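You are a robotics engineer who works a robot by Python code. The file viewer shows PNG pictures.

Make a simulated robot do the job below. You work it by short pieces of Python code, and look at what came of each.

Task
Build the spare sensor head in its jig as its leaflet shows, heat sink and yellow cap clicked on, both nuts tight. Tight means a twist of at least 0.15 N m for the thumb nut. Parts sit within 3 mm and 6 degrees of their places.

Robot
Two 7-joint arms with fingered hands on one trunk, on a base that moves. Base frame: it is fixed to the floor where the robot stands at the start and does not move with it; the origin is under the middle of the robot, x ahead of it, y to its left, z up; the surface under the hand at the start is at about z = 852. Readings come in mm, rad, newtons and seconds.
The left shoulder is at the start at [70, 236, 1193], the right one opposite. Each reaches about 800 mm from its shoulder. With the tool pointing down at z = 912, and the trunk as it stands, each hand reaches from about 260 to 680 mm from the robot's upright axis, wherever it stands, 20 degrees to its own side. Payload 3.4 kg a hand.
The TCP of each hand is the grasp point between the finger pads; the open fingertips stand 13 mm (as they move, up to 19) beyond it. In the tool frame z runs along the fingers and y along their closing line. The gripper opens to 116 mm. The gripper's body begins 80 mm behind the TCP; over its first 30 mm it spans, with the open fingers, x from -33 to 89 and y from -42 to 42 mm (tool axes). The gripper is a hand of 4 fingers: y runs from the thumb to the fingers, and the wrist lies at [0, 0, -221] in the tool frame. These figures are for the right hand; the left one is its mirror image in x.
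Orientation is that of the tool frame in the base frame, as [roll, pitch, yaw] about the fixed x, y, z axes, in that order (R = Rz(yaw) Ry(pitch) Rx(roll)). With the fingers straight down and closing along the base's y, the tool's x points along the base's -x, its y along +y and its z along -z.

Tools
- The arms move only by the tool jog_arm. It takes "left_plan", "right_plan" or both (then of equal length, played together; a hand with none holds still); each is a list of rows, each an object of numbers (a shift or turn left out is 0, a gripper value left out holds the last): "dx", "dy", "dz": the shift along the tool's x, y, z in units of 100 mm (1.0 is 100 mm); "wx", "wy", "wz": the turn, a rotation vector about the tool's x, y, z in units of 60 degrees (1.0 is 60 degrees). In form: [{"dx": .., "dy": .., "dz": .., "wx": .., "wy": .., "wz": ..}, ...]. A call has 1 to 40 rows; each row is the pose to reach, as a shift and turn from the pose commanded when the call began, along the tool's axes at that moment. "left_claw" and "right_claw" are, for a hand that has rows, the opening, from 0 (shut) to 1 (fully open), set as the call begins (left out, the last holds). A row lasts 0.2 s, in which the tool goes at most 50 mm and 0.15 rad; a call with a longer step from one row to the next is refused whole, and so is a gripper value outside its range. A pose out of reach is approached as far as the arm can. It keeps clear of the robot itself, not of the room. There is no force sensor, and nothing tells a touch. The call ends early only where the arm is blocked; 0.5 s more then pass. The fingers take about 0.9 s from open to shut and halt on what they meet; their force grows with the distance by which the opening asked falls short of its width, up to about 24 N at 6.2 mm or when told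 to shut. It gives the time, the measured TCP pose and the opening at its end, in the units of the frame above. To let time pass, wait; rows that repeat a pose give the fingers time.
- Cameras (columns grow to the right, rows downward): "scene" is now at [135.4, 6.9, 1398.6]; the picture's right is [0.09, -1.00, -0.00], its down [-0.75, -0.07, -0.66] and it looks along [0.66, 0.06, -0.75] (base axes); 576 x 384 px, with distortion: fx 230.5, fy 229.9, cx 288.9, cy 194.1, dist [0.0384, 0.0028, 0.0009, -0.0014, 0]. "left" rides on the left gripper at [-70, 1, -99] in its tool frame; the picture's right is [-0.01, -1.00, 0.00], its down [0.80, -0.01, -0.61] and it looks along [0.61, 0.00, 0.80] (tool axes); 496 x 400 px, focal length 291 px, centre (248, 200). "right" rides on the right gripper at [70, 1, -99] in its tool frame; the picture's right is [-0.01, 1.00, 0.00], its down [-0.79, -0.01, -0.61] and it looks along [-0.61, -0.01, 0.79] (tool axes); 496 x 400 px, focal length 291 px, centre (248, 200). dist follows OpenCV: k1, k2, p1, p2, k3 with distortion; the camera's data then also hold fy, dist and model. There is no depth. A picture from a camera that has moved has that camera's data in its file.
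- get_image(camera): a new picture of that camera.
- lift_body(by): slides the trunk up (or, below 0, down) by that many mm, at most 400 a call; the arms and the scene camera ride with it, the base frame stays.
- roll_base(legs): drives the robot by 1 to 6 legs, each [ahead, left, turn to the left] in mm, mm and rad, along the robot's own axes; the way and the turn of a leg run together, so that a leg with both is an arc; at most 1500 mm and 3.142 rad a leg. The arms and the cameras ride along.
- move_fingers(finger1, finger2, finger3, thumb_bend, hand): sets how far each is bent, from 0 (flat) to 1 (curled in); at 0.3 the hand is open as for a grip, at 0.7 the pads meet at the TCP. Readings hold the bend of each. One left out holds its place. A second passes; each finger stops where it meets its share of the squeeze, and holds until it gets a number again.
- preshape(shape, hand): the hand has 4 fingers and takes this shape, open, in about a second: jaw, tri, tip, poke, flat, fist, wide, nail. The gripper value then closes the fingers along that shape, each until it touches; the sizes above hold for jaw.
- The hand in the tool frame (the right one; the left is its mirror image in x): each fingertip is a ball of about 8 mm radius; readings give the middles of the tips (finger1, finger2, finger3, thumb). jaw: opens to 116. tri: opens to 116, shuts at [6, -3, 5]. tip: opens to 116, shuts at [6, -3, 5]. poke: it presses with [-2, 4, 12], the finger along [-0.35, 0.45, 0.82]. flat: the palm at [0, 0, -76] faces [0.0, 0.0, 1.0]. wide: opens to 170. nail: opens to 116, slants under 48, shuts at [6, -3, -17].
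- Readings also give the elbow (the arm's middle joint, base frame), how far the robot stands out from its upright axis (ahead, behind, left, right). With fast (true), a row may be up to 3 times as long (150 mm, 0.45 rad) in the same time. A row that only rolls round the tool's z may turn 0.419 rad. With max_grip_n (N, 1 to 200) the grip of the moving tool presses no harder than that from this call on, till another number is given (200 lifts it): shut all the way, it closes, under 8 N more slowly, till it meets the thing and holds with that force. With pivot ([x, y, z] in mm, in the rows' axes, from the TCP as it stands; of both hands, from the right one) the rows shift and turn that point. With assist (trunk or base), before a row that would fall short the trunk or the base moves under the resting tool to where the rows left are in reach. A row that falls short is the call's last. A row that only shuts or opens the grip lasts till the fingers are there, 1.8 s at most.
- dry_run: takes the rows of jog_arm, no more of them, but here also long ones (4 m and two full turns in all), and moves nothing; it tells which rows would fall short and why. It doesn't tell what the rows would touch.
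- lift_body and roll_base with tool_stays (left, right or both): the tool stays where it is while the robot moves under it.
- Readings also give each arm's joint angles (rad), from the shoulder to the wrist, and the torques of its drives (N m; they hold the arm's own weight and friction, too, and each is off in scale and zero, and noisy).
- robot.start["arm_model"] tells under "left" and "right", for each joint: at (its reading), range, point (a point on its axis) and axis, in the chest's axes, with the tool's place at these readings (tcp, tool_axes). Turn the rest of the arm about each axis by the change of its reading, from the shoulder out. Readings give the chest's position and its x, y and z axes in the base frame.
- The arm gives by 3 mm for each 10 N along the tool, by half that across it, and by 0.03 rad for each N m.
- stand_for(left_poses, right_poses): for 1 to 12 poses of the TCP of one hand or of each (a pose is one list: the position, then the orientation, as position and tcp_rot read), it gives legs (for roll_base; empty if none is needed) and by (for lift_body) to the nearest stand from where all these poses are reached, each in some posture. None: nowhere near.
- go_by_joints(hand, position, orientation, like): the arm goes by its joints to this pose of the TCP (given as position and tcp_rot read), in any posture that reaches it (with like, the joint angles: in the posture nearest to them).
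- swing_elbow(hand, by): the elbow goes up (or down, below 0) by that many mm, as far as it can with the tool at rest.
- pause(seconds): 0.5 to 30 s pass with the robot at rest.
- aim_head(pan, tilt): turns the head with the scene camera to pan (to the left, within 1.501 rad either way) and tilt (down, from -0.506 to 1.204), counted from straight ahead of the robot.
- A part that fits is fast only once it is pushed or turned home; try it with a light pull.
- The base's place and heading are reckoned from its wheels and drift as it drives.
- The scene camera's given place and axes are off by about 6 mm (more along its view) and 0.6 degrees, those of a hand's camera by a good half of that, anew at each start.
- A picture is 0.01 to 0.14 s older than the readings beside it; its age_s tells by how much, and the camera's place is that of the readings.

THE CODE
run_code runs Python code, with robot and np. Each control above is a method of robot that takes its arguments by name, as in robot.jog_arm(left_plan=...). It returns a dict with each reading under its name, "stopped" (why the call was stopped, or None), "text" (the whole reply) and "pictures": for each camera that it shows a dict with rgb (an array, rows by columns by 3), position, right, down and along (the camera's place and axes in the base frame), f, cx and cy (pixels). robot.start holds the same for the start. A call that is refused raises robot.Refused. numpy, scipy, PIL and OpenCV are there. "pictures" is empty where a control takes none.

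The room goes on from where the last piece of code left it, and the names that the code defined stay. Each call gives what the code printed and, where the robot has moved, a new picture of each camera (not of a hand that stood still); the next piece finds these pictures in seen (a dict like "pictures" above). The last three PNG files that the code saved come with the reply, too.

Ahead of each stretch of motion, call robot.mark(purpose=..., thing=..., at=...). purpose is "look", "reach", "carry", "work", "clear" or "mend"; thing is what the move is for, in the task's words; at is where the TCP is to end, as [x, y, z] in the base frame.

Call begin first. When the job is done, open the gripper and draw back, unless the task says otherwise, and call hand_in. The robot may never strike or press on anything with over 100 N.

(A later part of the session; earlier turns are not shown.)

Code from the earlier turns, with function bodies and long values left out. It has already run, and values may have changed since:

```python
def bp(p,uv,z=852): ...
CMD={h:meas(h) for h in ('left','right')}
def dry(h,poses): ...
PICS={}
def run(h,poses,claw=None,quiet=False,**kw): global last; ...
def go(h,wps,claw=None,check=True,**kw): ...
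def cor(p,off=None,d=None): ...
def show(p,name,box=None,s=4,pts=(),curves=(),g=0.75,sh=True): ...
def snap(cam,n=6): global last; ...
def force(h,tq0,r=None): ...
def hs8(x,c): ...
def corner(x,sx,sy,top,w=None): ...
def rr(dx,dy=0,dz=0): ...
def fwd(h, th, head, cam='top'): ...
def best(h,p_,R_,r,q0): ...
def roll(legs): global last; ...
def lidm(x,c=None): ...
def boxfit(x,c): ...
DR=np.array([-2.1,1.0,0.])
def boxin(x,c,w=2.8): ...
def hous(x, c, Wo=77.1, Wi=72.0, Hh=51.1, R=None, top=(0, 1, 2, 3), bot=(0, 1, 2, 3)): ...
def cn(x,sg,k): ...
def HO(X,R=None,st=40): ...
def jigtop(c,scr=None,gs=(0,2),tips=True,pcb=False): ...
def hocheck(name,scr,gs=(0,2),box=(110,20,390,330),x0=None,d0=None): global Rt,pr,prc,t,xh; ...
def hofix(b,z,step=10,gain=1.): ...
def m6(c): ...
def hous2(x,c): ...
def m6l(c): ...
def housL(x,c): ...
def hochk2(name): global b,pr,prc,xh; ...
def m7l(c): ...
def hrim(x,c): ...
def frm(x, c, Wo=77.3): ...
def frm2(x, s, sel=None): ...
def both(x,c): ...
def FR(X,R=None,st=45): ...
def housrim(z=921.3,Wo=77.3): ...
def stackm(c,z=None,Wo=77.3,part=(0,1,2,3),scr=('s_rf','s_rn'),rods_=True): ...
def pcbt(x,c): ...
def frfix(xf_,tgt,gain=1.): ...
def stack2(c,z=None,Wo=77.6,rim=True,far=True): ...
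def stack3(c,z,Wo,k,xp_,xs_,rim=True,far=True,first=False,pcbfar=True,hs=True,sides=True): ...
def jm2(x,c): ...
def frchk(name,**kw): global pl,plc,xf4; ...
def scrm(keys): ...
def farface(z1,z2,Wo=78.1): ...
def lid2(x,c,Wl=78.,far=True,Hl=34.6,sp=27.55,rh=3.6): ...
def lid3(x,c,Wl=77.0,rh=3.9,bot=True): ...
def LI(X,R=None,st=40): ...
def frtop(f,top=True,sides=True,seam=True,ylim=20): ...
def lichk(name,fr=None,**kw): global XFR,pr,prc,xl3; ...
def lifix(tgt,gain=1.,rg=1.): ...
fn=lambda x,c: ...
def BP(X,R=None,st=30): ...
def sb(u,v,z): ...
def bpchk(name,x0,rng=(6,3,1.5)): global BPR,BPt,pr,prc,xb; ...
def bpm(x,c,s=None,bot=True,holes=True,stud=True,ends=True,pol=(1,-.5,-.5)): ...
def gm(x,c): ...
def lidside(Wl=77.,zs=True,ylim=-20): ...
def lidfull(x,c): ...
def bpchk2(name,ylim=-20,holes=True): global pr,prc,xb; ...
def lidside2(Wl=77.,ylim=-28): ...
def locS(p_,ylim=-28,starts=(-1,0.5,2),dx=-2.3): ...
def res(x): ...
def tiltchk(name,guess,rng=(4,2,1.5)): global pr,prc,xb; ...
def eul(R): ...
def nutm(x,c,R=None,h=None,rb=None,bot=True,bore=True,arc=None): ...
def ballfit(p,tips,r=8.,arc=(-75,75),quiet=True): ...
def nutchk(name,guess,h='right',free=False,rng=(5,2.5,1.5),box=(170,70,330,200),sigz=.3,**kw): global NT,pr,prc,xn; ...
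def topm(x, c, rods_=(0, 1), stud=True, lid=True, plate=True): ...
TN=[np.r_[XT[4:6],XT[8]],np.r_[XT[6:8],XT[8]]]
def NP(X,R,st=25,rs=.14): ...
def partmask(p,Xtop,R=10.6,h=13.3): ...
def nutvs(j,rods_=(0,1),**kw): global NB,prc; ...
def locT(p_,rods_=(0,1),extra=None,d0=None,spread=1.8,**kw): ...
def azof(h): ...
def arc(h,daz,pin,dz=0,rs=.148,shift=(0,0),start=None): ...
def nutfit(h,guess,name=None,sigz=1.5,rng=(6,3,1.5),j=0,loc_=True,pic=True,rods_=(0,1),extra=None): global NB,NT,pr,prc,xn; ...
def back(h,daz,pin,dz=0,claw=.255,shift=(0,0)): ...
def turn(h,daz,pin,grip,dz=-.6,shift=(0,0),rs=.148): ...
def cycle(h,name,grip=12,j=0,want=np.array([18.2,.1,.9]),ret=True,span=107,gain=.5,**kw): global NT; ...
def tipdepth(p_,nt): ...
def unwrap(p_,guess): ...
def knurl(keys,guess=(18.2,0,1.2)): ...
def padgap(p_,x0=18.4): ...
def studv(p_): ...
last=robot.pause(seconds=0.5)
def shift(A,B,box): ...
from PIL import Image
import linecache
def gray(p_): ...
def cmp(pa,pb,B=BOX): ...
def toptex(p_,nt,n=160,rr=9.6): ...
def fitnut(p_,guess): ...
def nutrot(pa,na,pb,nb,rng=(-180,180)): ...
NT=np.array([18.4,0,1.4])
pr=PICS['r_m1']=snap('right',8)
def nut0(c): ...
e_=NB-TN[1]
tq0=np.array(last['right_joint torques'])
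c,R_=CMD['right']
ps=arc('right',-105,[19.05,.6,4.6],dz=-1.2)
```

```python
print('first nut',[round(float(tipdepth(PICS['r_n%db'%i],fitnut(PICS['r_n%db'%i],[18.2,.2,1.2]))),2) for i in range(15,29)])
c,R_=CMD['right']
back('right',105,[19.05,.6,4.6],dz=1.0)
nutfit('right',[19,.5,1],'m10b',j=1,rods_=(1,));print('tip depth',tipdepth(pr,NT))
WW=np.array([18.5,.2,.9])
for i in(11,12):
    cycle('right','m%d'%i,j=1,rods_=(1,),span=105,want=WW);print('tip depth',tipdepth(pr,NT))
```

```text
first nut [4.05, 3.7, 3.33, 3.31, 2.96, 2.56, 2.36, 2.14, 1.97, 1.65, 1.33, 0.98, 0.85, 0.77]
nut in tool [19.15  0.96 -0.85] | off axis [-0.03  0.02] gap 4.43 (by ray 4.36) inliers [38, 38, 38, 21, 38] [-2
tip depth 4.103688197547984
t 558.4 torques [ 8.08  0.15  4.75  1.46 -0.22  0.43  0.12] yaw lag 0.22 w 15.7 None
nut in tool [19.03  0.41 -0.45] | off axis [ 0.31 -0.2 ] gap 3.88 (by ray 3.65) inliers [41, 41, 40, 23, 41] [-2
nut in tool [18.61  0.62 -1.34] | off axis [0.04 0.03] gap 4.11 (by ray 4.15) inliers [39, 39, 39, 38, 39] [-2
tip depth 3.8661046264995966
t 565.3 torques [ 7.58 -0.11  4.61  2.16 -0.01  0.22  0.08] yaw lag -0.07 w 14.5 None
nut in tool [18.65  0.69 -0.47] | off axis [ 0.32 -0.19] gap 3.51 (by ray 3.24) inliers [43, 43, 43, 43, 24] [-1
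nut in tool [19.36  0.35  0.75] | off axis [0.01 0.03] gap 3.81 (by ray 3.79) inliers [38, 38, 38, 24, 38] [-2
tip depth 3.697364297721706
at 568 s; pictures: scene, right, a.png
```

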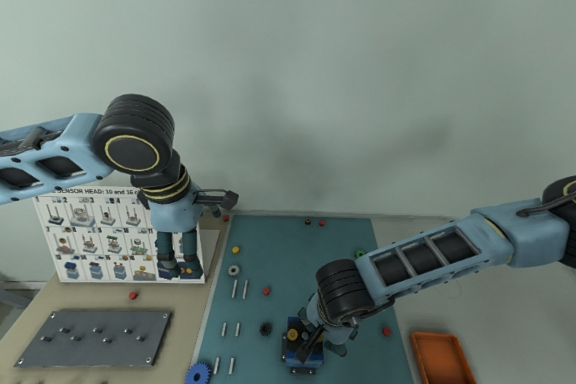

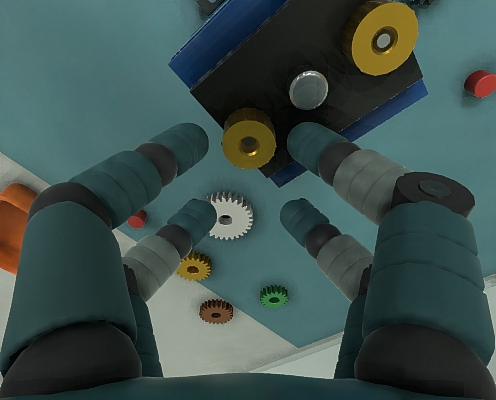

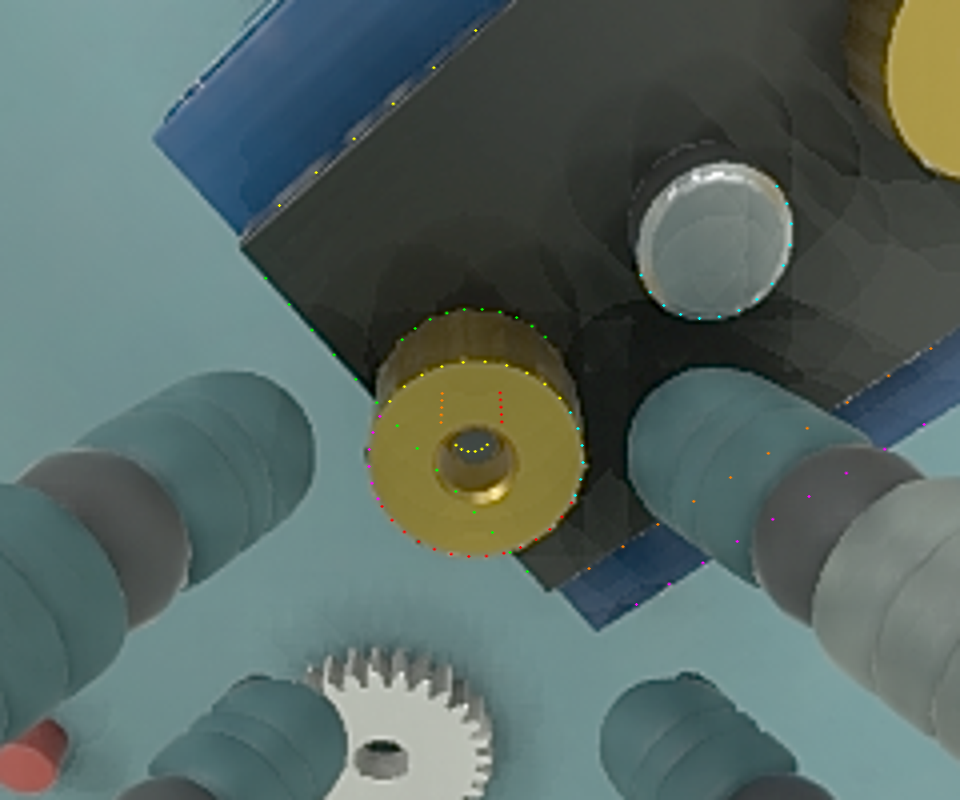

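```python
def strokes(ids,grip=12,want=WW):
    for i in ids:
        cycle('right','m%d'%i,grip=grip,j=1,rods_=(1,),span=105,want=want);print('tip depth',round(float(tipdepth(pr,NT)),2))
        if np.abs(NT-want)[:2].max()>2.2 or abs(NT[2]-want[2])>2.6 or last['stopped']: print('halt');break
strokes(range(13,18))
```

```text
t 572.2 torques [ 7.06 -0.36  4.4   1.45 -0.13 -0.51  0.06] yaw lag -0.13 w 16.3 None
nut in tool [18.91  0.44  0.49] | off axis [ 0.32 -0.12] gap 3.36 (by ray 3.00) inliers [42, 43, 9, 43, 42] [-1.
nut in tool [18.65 -0.32  0.07] | off axis [0.   0.04] gap 3.56 (by ray 3.51) inliers [39, 29, 39, 39, 39] [-3
tip depth 3.57
t 579.1 torques [ 6.57  0.04  4.04  2.53  0.63 -0.38  0.05] yaw lag 0.05 w 15.0 None
nut in tool [18.48  0.44  0.23] | off axis [ 0.33 -0.19] gap 2.95 (by ray 2.68) inliers [42, 42, 9, 24, 42] [-0.
nut in tool [18.17  0.15  0.49] | off axis [-0.08  0.09] gap 3.44 (by ray 3.21) inliers [40, 40, 40, 22, 40] [-1
tip depth 3.29
t 585.8 torques [ 6.91  0.42  4.25  2.35  0.41 -0.17  0.03] yaw lag -0.01 w 14.1 None
nut in tool [18.15 -0.09  0.58] | off axis [ 0.38 -0.13] gap 2.88 (by ray 2.43) inliers [41, 41, 41, 28, 42] [-2
nut in tool [18.31  0.15  1.17] | off axis [0.04 0.  ] gap 2.91 (by ray 2.98) inliers [41, 41, 11, 41, 41] [-1
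tip depth 2.94
t 592.8 torques [ 6.6  -0.13  3.09  2.37  1.01 -0.22  0.06] yaw lag -0.3 w 15.6 None
nut in tool [18.93  0.41  0.92] | off axis [ 0.36 -0.14] gap 2.61 (by ray 2.22) inliers [43, 43, 43, 32, 43] [-3
nut in tool [18.62 -0.64  1.05] | off axis [-0.01 -0.  ] gap 2.77 (by ray 2.76) inliers [39, 39, 39, 39, 39] [-2
tip depth 2.8
t 599.4 torques [ 6.59  0.6   3.69  2.07  0.54 -0.12  0.07] yaw lag -0.07 w 15.2 None
nut in tool [18.8  -0.36  0.77] | off axis [ 0.23 -0.2 ] gap 2.12 (by ray 2.00) inliers [43, 43, 44, 38, 43] [-1
nut in tool [17.72  0.07 -0.13] | off axis [ 0.02 -0.03] gap 2.45 (by ray 2.52) inliers [40, 40, 40, 24, 40] [-1
tip depth 2.58
at 602 s; pictures: scene, a.png
```

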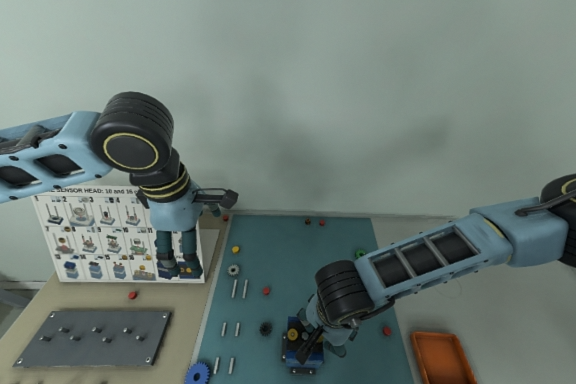

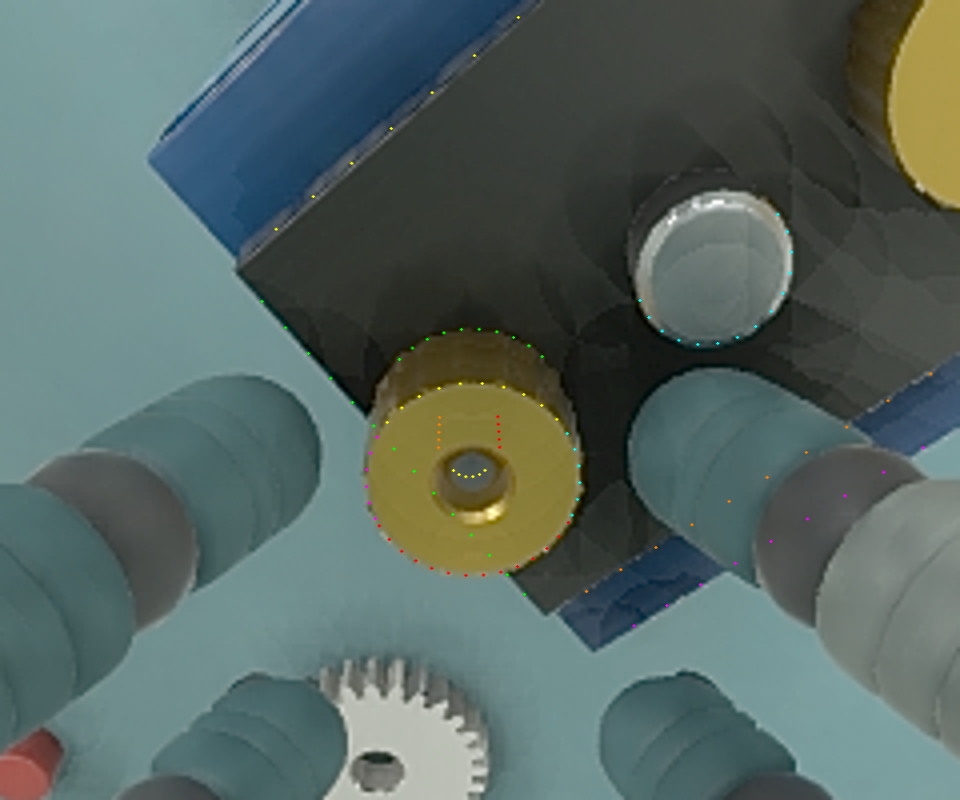

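```python
strokes(range(18,23),want=np.array([18.5,.2,1.1]))
```

```text
t 606.3 torques [6.85 0.17 3.7  2.22 0.67 0.66 0.09] yaw lag -0.18 w 13.6 None
nut in tool [17.56 -0.02  0.64] | off axis [ 0.28 -0.16] gap 1.90 (by ray 1.66) inliers [43, 43, 42, 26, 43] [-1
nut in tool [18.83  0.5   1.08] | off axis [ 0.06 -0.05] gap 2.05 (by ray 2.21) inliers [38, 37, 38, 38, 38] [-1
tip depth 2.34
t 613.0 torques [ 6.97  0.    4.04  1.59  0.13 -0.05  0.01] yaw lag -0.01 w 15.1 None
nut in tool [19.06  0.54  0.63] | off axis [ 0.31 -0.13] gap 1.70 (by ray 1.39) inliers [43, 43, 44, 43, 27] [-1
nut in tool [18.56  0.05  1.14] | off axis [ 0.07 -0.03] gap 1.81 (by ray 1.97) inliers [36, 36, 5, 24, 36] [-1.
tip depth 1.85
t 619.7 torques [7.84 0.35 3.95 1.14 0.04 0.34 0.08] yaw lag 0.22 w 15.5 None
nut in tool [18.68  0.3   0.75] | off axis [ 0.32 -0.17] gap 1.43 (by ray 1.14) inliers [43, 43, 44, 25, 43] [-1
nut in tool [18.48  0.55  0.73] | off axis [ 0.04 -0.05] gap 1.55 (by ray 1.67) inliers [38, 38, 38, 38, 38] [-1
tip depth 1.71
t 626.5 torques [ 6.4  -0.4   3.96  2.09  0.4  -0.68  0.03] yaw lag -0.24 w 16.7 None
nut in tool [18.84  0.05  0.34] | off axis [ 0.38 -0.11] gap 1.24 (by ray 0.78) inliers [41, 41, 41, 32, 41] [-1
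nut in tool [18.41 -0.18  1.52] | off axis [-0.04 -0.04] gap 1.35 (by ray 1.33) inliers [39, 39, 12, 39, 39] [-0
tip depth 1.51
t 633.9 torques [ 7.61 -0.37  4.1   1.5   0.19 -0.46 -0.03] yaw lag -0.18 w 15.0 None
nut in tool [18.75  0.    0.71] | off axis [ 0.4  -0.13] gap 0.97 (by ray 0.50) inliers [44, 43, 44, 43, 44] [-2
nut in tool [17.32 -0.3   0.65] | off axis [-0.06 -0.08] gap 1.03 (by ray 1.03) inliers [41, 41, 41, 24, 41] [-2
tip depth 1.19
at 637 s; pictures: scene, a.png
```

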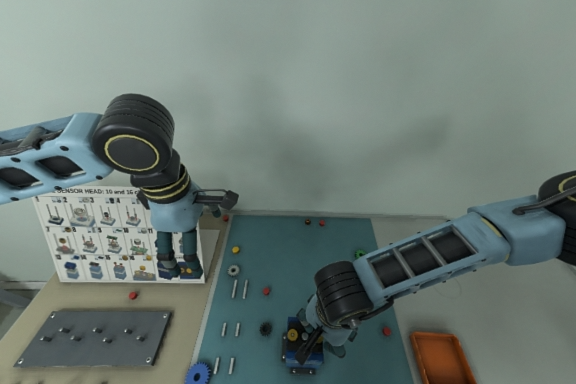

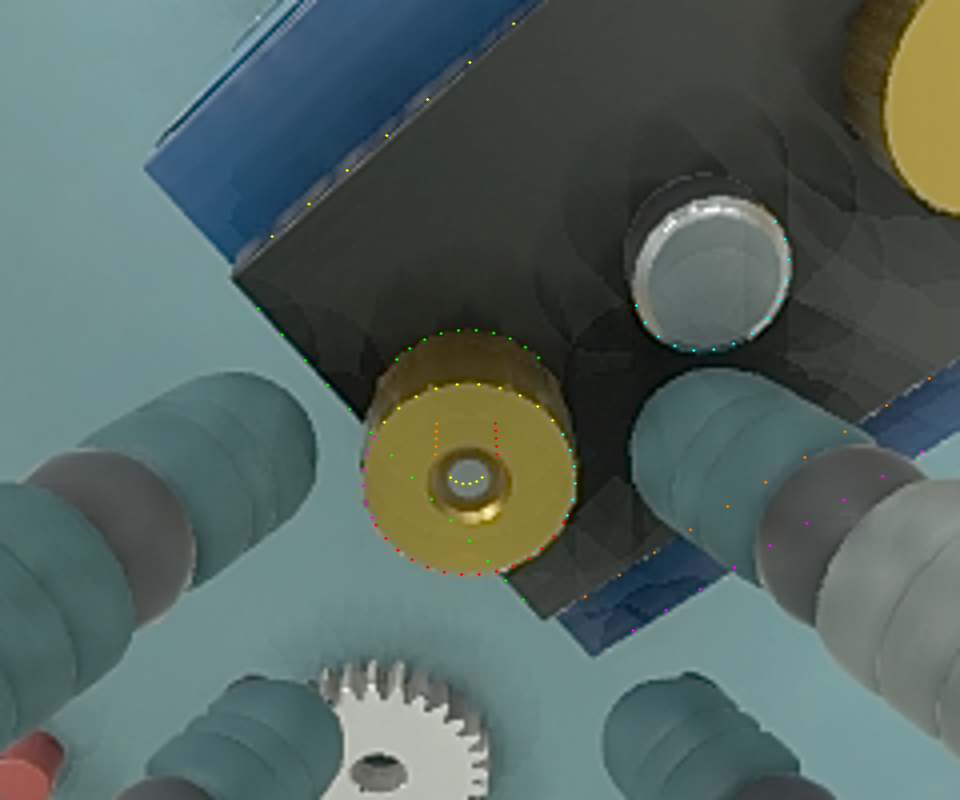

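```python
W4=np.array([18.3,.1,1.1])
cycle('right','m23',grip=12,j=1,rods_=(1,),span=105,want=W4,ret=False,gain=.7);print('tip depth',tipdepth(pr,NT))
back('right',105,W4+[0,0,3.5],dz=2.6)
nutfit('right',[18.3,0,3.6],'m23b',j=1,rods_=(1,));print('tip depth',tipdepth(pr,NT))
```

```text
t 640.8 torques [7.3  1.25 3.57 1.46 0.07 0.72 0.14] yaw lag 0.05 w 12.8 None
nut in tool [18.06 -0.25  0.24] | off axis [ 0.28 -0.18] gap 0.50 (by ray 0.28) inliers [45, 45, 14, 23, 44] [-1
tip depth 0.8372974743147054
nut in tool [18.31 -0.56  2.61] | off axis [-0.12 -0.02] gap 0.82 (by ray 0.66) inliers [42, 44, 42, 24, 42] [-2
tip depth 0.7572884633435714
at 644 s; pictures: scene, a.png
```

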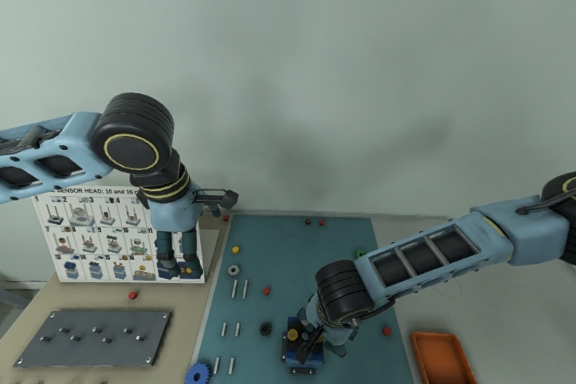

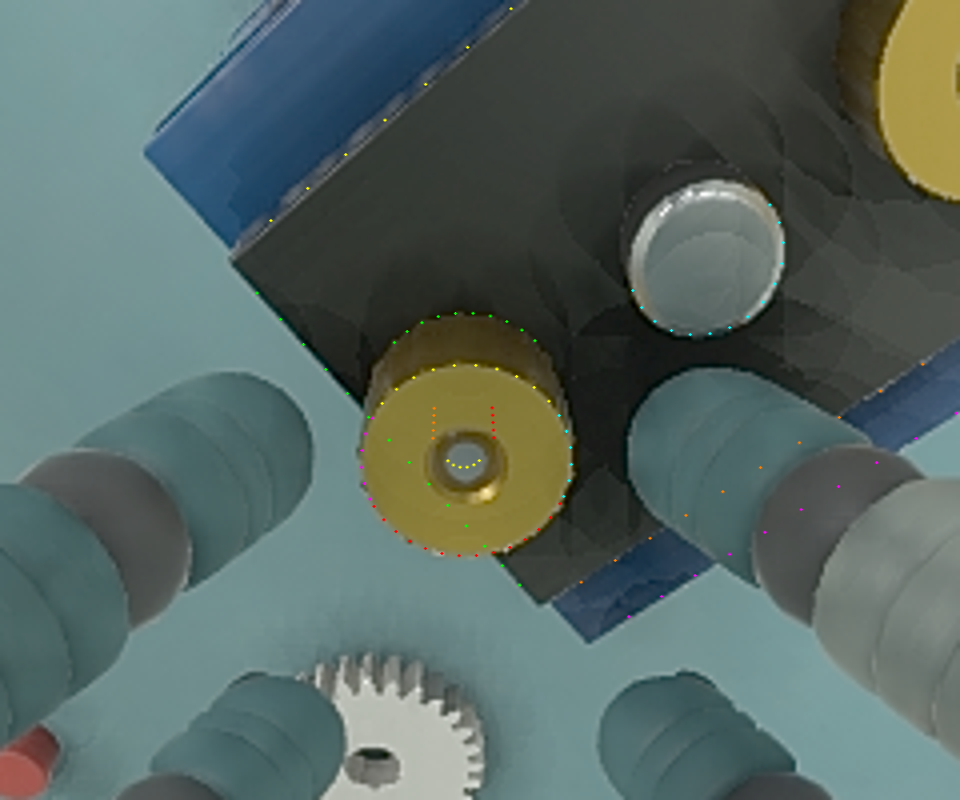

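```python
c,R_=CMD['right'];tq5=np.array(last['right_joint torques'])
tg=c+R_@(NT-[18.2,0,4.1])
run('right',[(tg,R_)]*7,claw=0.0,max_grip_n=200)
print(last['right_fingertips'],last['right_bend'],last['right_joint torques']);force('right',tq5)
nutfit('right',[18.1,0,7.],'m24',j=1,rods_=(1,),sigz=3);p9=pr
```

```text
t=645.6 right pos [ 461.4 -116.6 1006.6] d_cmd [0.15 1.4  1.24] rot err(deg) [ 0.86 -0.15  0.24] w=9.1 stopped=None
[[18.6, 8.3, 2.2], [-19.8, 6.2, 3.8], [-19.3, -3.5, 3.7], [18.2, -10.3, 2.3]] [0.7, 0.71, 0.72, 0.66] [7.51, 0.9, 2.58, 0.23, 0.16, 0.2, -0.04]
force by the hand [ 0.3 -1.4 -6.5] res [-0.27  0.47  0.19  0.13 -0.05 -0.02 -0.05]
nut in tool [17.49  0.05  7.88] | off axis [-0.02 -0.24] gap 0.25 (by ray 0.51) inliers [44, 44, 42, 25, 44] [-1
at 646 s; pictures: scene, right, a.png
```

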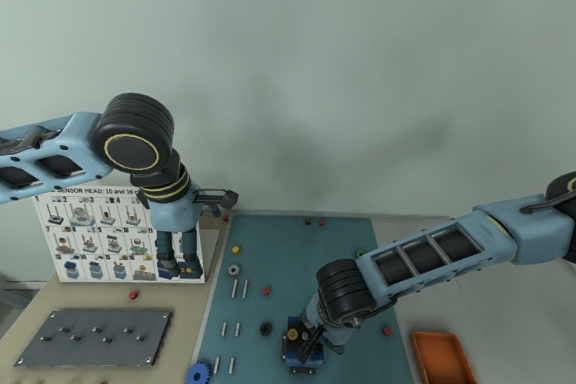

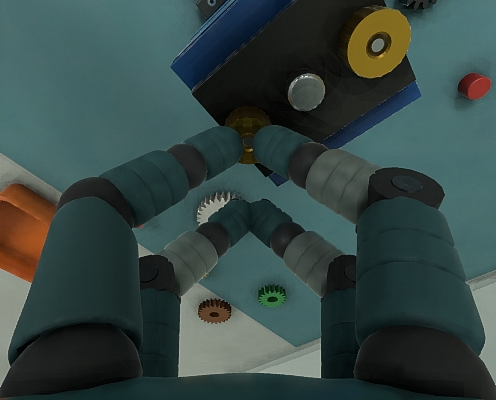

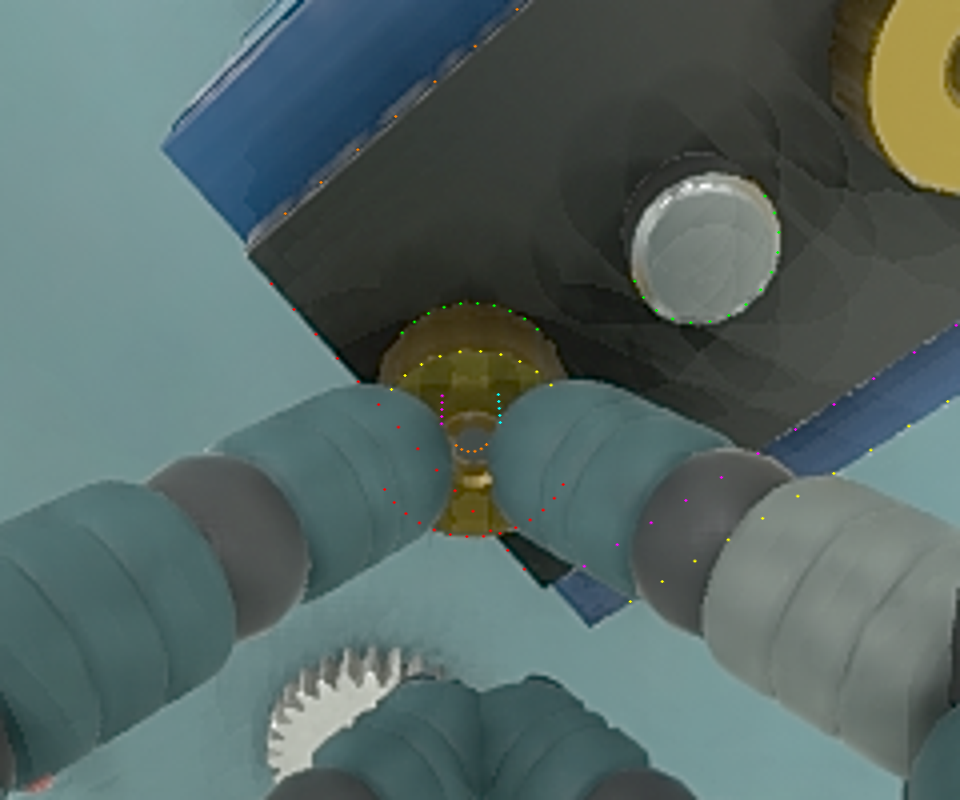

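```python
c,R_=CMD['right']
run('right',[(c+np.array([.2,-.3,-9.5])*s,R_) for s in(.35,.7,1)])
print(last['right_fingertips'],last['right_bend'],last['right_joint torques']);force('right',tq5)
nutfit('right',[17.5,0,7.8],'m25',j=1,rods_=(1,));p10=pr
B3=dict(wg=(195,188,222,215),red=(452,68,495,105),green=(252,280,292,312),stud=(282,68,330,115),nut0=(335,2,415,82))
cmp(p9,p10,B3)
```

```text
t=646.6 right pos [ 462.2 -118.1 1004.7] d_cmd [0.75 0.2  8.84] rot err(deg) [1.45 0.06 0.29] w=10.2 stopped=None
[[19.1, 10.0, 1.6], [-19.8, 6.2, 3.8], [-19.3, -3.5, 3.7], [17.4, -10.3, 1.1]] [0.7, 0.71, 0.72, 0.65] [2.18, 0.46, -2.65, -1.44, 0.15, 0.4, -0.03]
force by the hand [  0.2  -1.6 -29. ] res [-0.92 -0.11  0.52  0.35 -0.35  0.36 -0.05]
nut in tool [17.41  0.31  7.46] | off axis [ 0.2  -0.31] gap 0.01 (by ray 0.73) inliers [40, 39, 40, 40, 40] [-2
{'wg': [-0.8299999833106995, 1.6399999856948853], 'red': [-1.5, 2.440000057220459], 'green': [-0.5899999737739563, 2.950000047683716], 'stud': [0.7799999713897705, 0.6600000262260437], 'nut0': [0.6600000262260437, 0.4699999988079071]}
at 647 s; pictures: scene, a.png
```

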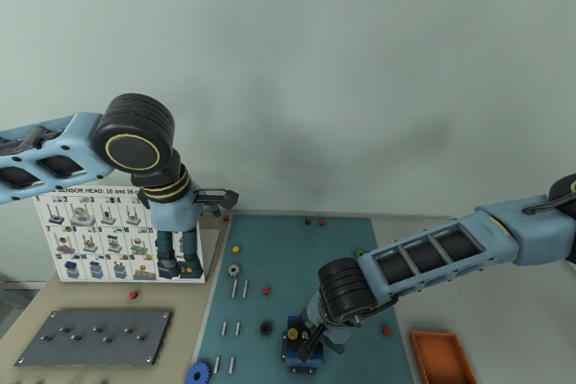

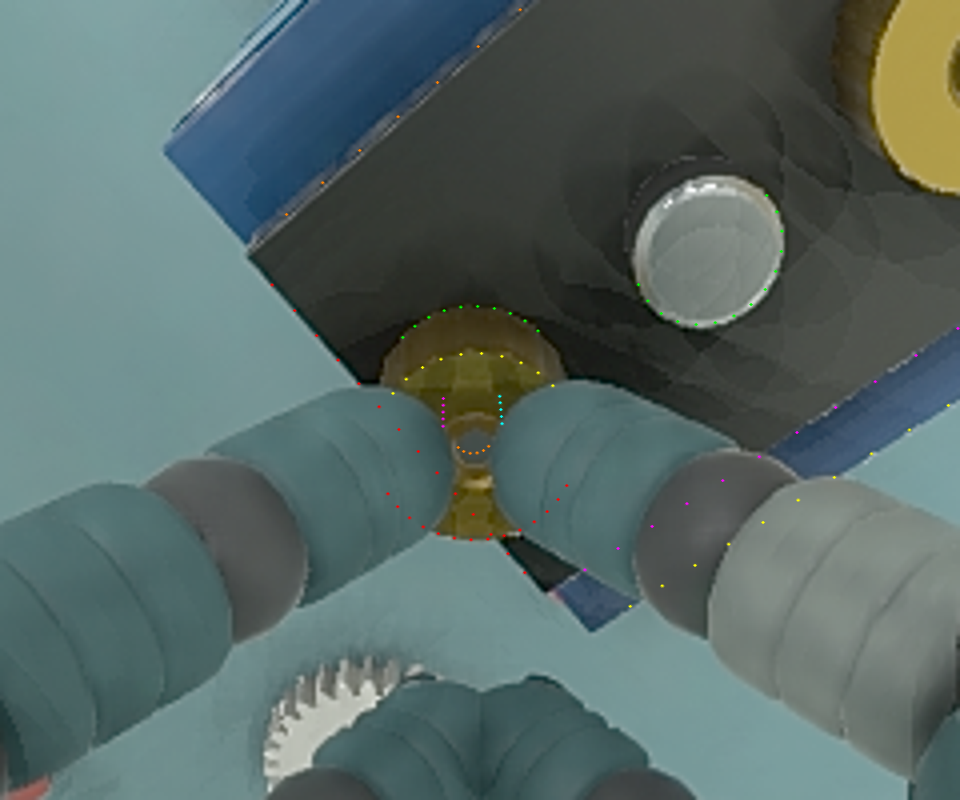

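```python
for i in range(4):
    run('right',arc('right',-24,[NT[0],NT[1],8],rs=.11))
    tq=last['right_joint torques'];print(last['right_fingertips'],tq);force('right',tq5)
    nutfit('right',NT,'m26_%d'%i,j=1,rods_=(1,))
    if tq[6]>.25 or abs(NT[0]-17.5)>1.8 or last['stopped']: break
```

```text
t=648.1 right pos [ 456.4 -122.1 1004.4] d_cmd [0.5  0.86 8.54] rot err(deg) [ 1.66 -0.16  0.34] w=10.7 stopped=None
[[19.1, 10.0, 1.6], [-19.8, 6.2, 3.8], [-19.3, -3.5, 3.7], [17.4, -10.3, 1.1]] [1.83, 0.82, -2.57, -1.53, -0.09, 0.42, 0.06]
force by the hand [ -0.3  -1.9 -29.8] res [-1.27 -0.03  0.63  0.65 -0.54  0.43  0.04]
nut in tool [17.26  0.29  7.58] | off axis [-0.1  -0.24] gap -0.09 (by ray 0.24) inliers [45, 45, 5, 31, 45] [-1.
t=649.3 right pos [ 449.9 -123.8 1004.9] d_cmd [0.9  1.14 9.04] rot err(deg) [ 1.94 -0.43  0.27] w=10.9 stopped=None
[[19.1, 10.0, 1.6], [-19.8, 6.2, 3.8], [-19.3, -3.5, 3.7], [17.4, -10.3, 1.1]] [1.84, 1.13, -2.3, -1.82, 0.07, 0.36, 0.06]
force by the hand [ -1.3  -2.  -29.5] res [-1.36  0.09  0.77  0.48 -0.44  0.39  0.03]
nut in tool [17.37  0.26  7.29] | off axis [0.1  0.05] gap -0.10 (by ray -0.20) inliers [43, 43, 43, 31, 43] [-1
t=651.1 right pos [ 441.4 -123.2 1004. ] d_cmd [-0.45  0.75  8.14] rot err(deg) [ 1.67 -0.97  0.27] w=10.9 stopped=None
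[[19.1, 10.0, 1.6], [-19.8, 6.2, 3.8], [-19.3, -3.5, 3.7], [17.4, -10.3, 1.1]] [1.86, 1.32, -2.2, -1.59, 0.58, -0.17, 0.04]
force by the hand [ -3.7  -1.1 -28.6] res [-1.07  0.51  0.75  0.25 -0.2   0.16 -0.01]
nut in tool [17.31  0.15  7.27] | off axis [0.17 0.  ] gap -0.36 (by ray -0.49) inliers [49, 50, 39, 39, 50] [-1
t=652.6 right pos [ 435.9 -118.5 1004.6] d_cmd [0.19 1.69 8.74] rot err(deg) [ 1.21 -1.4   0.55] w=11.0 stopped=None
[[19.1, 10.0, 1.6], [-19.8, 6.2, 3.8], [-19.3, -3.5, 3.7], [17.4, -10.3, 1.1]] [2.12, 1.48, -2.23, -2.44, 0.54, 0.6, 0.15]
force by the hand [ -3.3  -3.  -28.2] res [-1.33 -0.17  0.94 -0.04 -0.2   0.4   0.15]
nut in tool [17.19 -0.03  7.44] | off axis [-0.1  -0.08] gap -0.50 (by ray -0.22) inliers [45, 45, 41, 45, 30] [-1
at 653 s; pictures: scene, right, a.png
```

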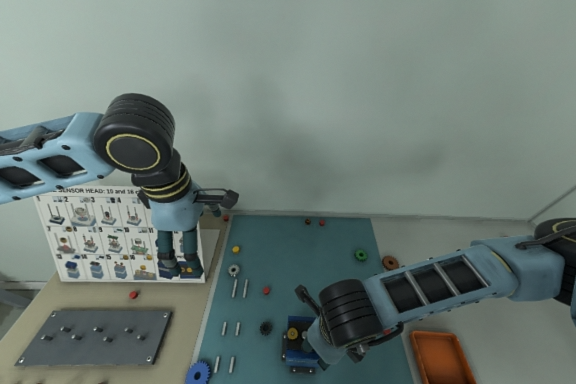

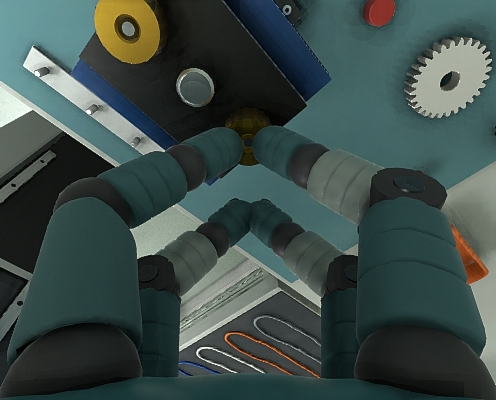

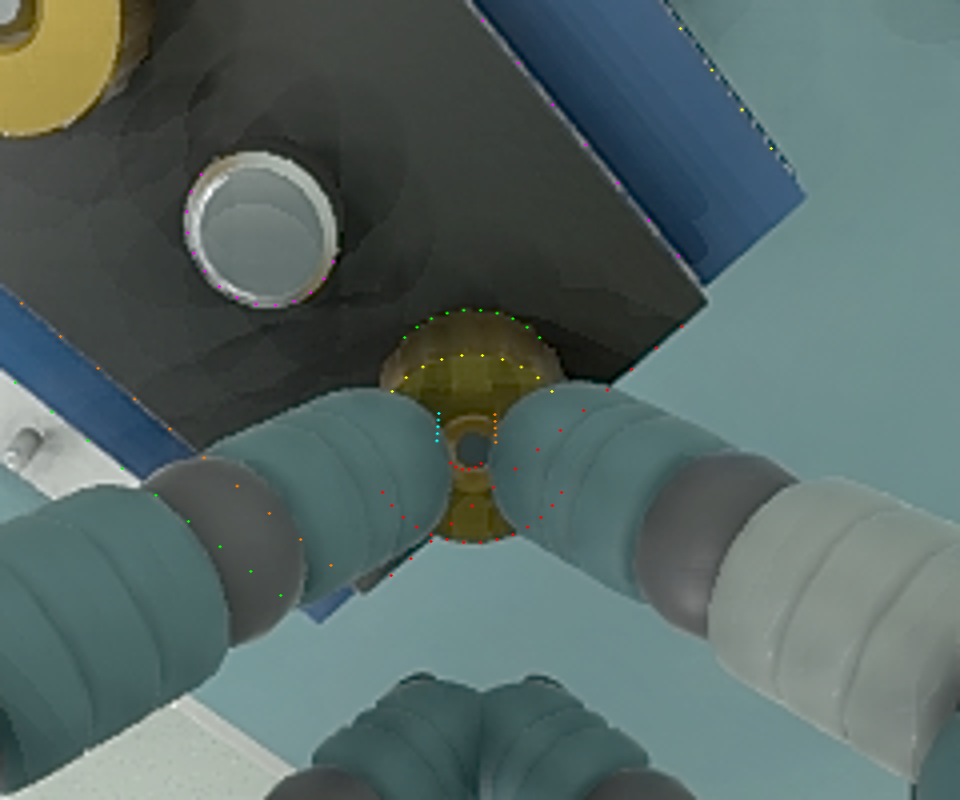

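```python
for i in range(4,6):
    run('right',arc('right',-20,[NT[0],NT[1],8],rs=.11,shift=(.3,.3)))
    tq=last['right_joint torques'];print(last['right_fingertips'],tq);force('right',tq5)
    nutfit('right',NT,'m26_%d'%i,j=1,rods_=(1,))
    if tq[6]>.33 or abs(NT[0]-17.5)>1.8 or last['stopped']: break
print(azof('right'))
```

```text
t=654.0 right pos [ 432.8 -114.4 1004.1] d_cmd [0.39 0.73 8.24] rot err(deg) [ 1.17 -1.33  0.45] w=11.2 stopped=None
[[19.1, 8.5, 0.4], [-19.8, 6.2, 3.8], [-19.3, -3.5, 3.7], [17.4, -10.3, 1.1]] [2.29, 1.79, -1.52, -2.79, 0.37, 0.24, 0.24]
force by the hand [ -3.1  -0.9 -28.3] res [-1.44  0.22  1.13 -0.07 -0.13  0.31  0.24]
nut in tool [17.05 -0.1   7.17] | off axis [ 0.47 -0.04] gap 0.25 (by ray -0.62) inliers [50, 50, 40, 50, 50] [-1
t=655.4 right pos [ 432.2 -109.  1005.1] d_cmd [1.25 0.17 9.24] rot err(deg) [ 0.56 -1.37  0.63] w=11.2 stopped=None
[[19.1, 10.9, 1.4], [-19.8, 6.2, 3.8], [-19.3, -3.5, 3.7], [16.8, -9.8, 1.3]] [2.45, 2.37, -1.8, -2.33, 0.37, -0.94, 0.23]
force by the hand [ -4.2   2.5 -29.7] res [-0.8   1.37  0.71  0.43 -0.08 -0.19  0.19]
nut in tool [16.78  0.07  6.73] | off axis [0.48 0.1 ] gap 0.07 (by ray -0.96) inliers [36, 36, 28, 19, 36] [-0
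7.000000000000012
at 655 s; pictures: scene, right, a.png
```

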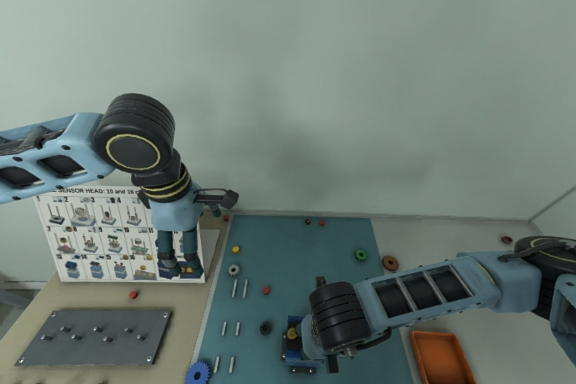

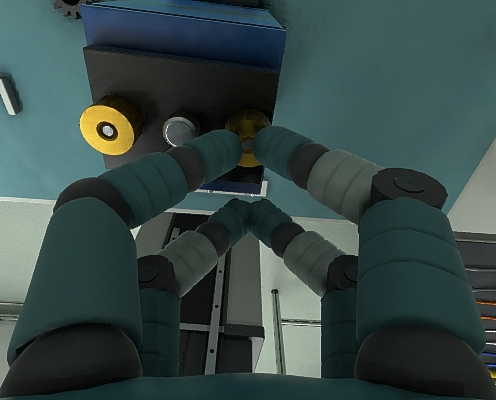

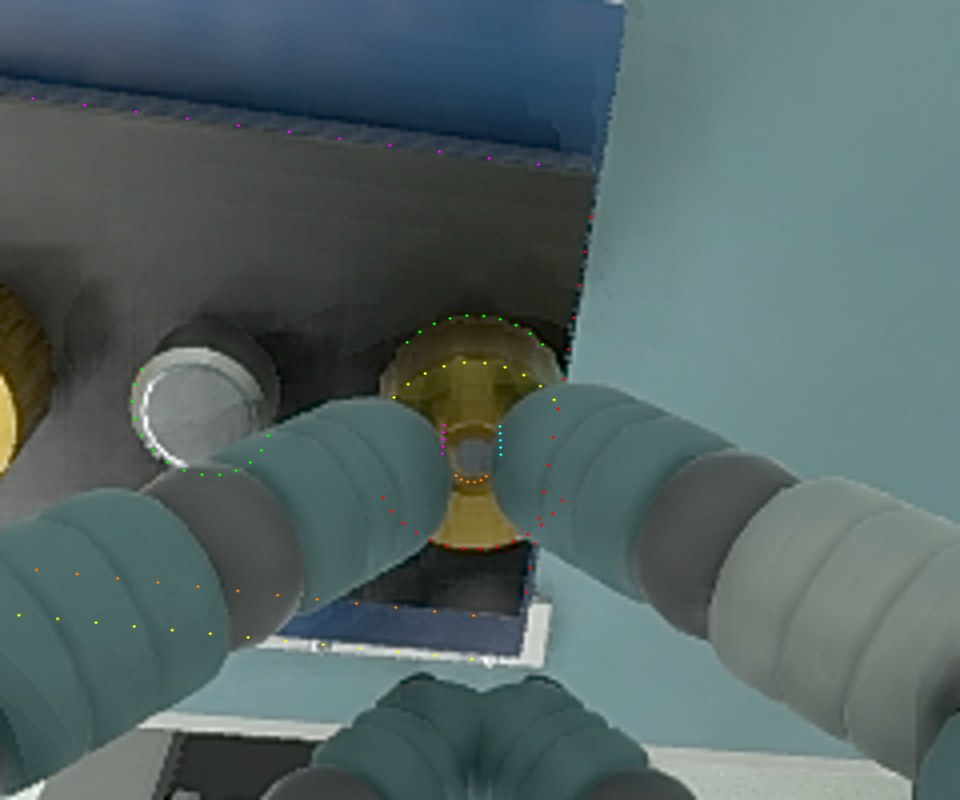

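```python
run('right',arc('right',-20,[NT[0],NT[1],8],rs=.11,shift=(.4,-.2)))
tq=last['right_joint torques'];print(last['right_fingertips'],tq);force('right',tq5)
nutfit('right',NT,'m27',j=1,rods_=(1,))
```

```text
t=656.7 right pos [ 433.3 -103.9 1005.1] d_cmd [ 1.62 -0.34  9.24] rot err(deg) [ 0.24 -1.17  0.92] w=11.1 stopped=None
[[19.1, 10.9, 1.4], [-19.8, 6.2, 3.8], [-19.3, -3.5, 3.7], [16.8, -9.8, 1.3]] [1.82, 2.12, -1.27, -2.35, 0.53, -0.41, 0.46]
force by the hand [ -4.8   2.  -27.6] res [-1.52  0.84  1.22  0.24 -0.14  0.11  0.46]
nut in tool [16.33  0.09  6.85] | off axis [ 0.55 -0.16] gap 0.17 (by ray -0.99) inliers [35, 35, 25, 26, 35] [-0
at 657 s; pictures: scene, right, a.png
```

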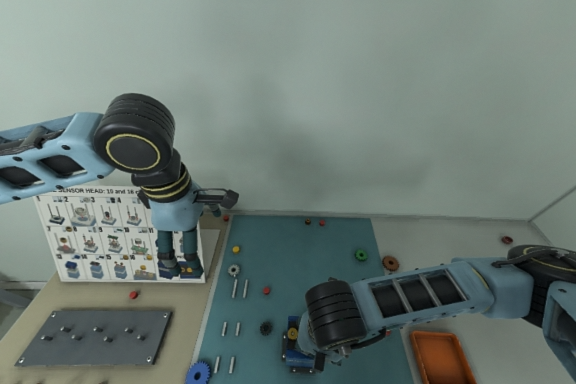

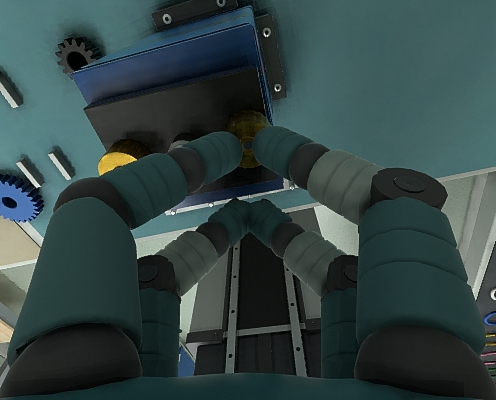

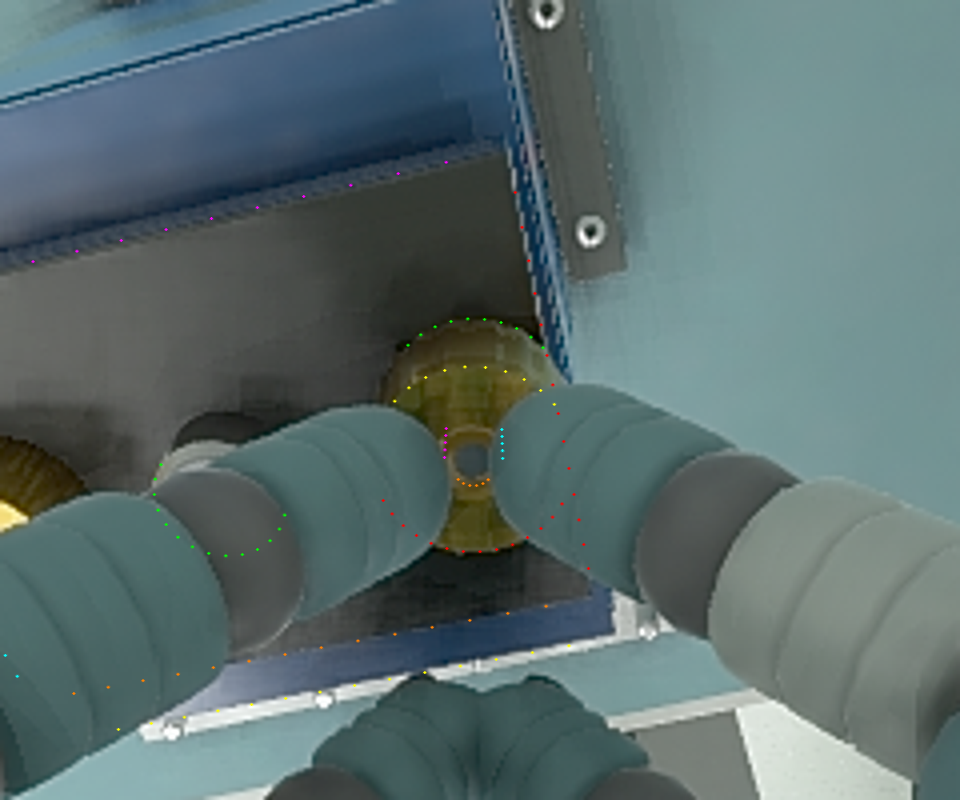

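```python
robot.mark(purpose='clear',thing='thumb nut',at=[520,-240,1060])
c,R_=CMD['right']
run('right',[(c+np.array([0,0,11.5])*s,R_) for s in(.4,.8,1)],quiet=True)
c,R_=CMD['right']
run('right',[(c+[0,0,3],R_),(c+[0,0,9],R_),(c+[0,-3,24],R_)],claw=0.27,max_grip_n=7)
nutfit('right',[18,3,31],'m28',j=1,rods_=(1,),sigz=3)
```

```text
t=659.9 right pos [ 434.3 -109.6 1028.3] d_cmd [ 2.62 -3.04 -3.06] rot err(deg) [ 0.26 -0.06  0.17] w=31.2 stopped=None
nut in tool [16.98  1.91 30.57] | off axis [ 2.02 -8.18] gap 1.31 (by ray -6.97) inliers [38, 39, 39, 36, 38] [0.
at 660 s; pictures: scene, right, a.png
```

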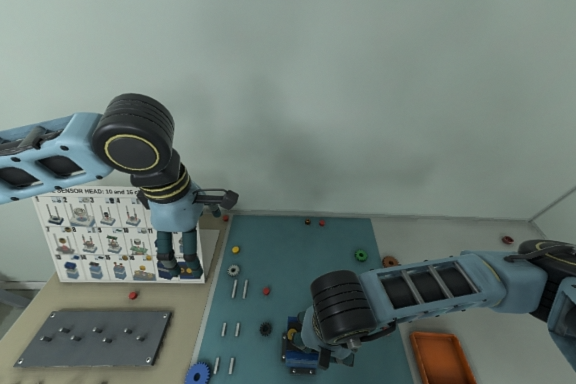

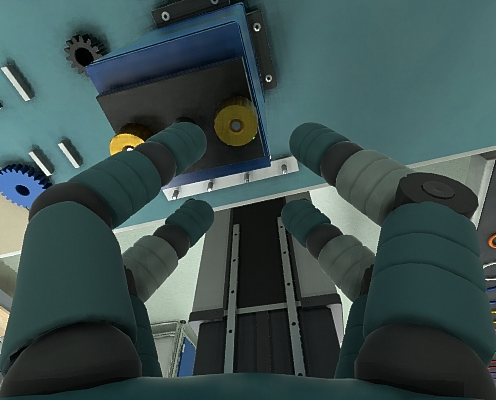

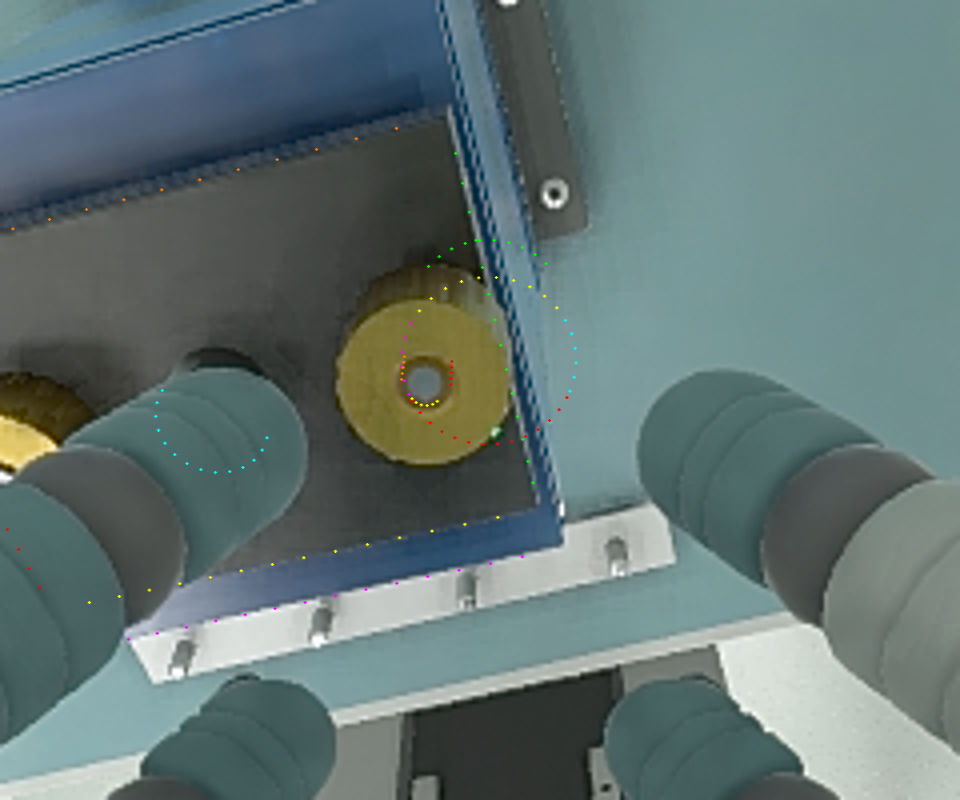

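```python
for k,f in(('leaf1','a.png'),('leaf2','b.png')):
    im=PICS[k]['rgb'];Image.fromarray(im).resize((im.shape[1]*3,im.shape[0]*3),Image.LANCZOS).save(f)
pl=PICS['l_c0']=snap('left',8);print(pl.keys(),PICS['l_fr7'].get('key'),PICS['l_fr7'].get('delta'),PICS['l_sq8'].get('key'))
pl['key']='L';pl['delta']=np.r_[DR,0,0,0];plc=cor(pl)
show(plc,'c.png',(100,20,230,110),8)
print(bp(plc,(135,62),865))
```

```text
dict_keys(['position', 'right', 'down', 'along', 'f', 'cx', 'cy', 'age_s', 'rgb', 'cam', 'tcp', 'R', 'w', 'tips']) L [-1.93  0.16  1.81  0.   -0.   -0.  ] None
[698.79 154.81 865.  ]
at 660 s; pictures: a.png, b.png, c.png
```

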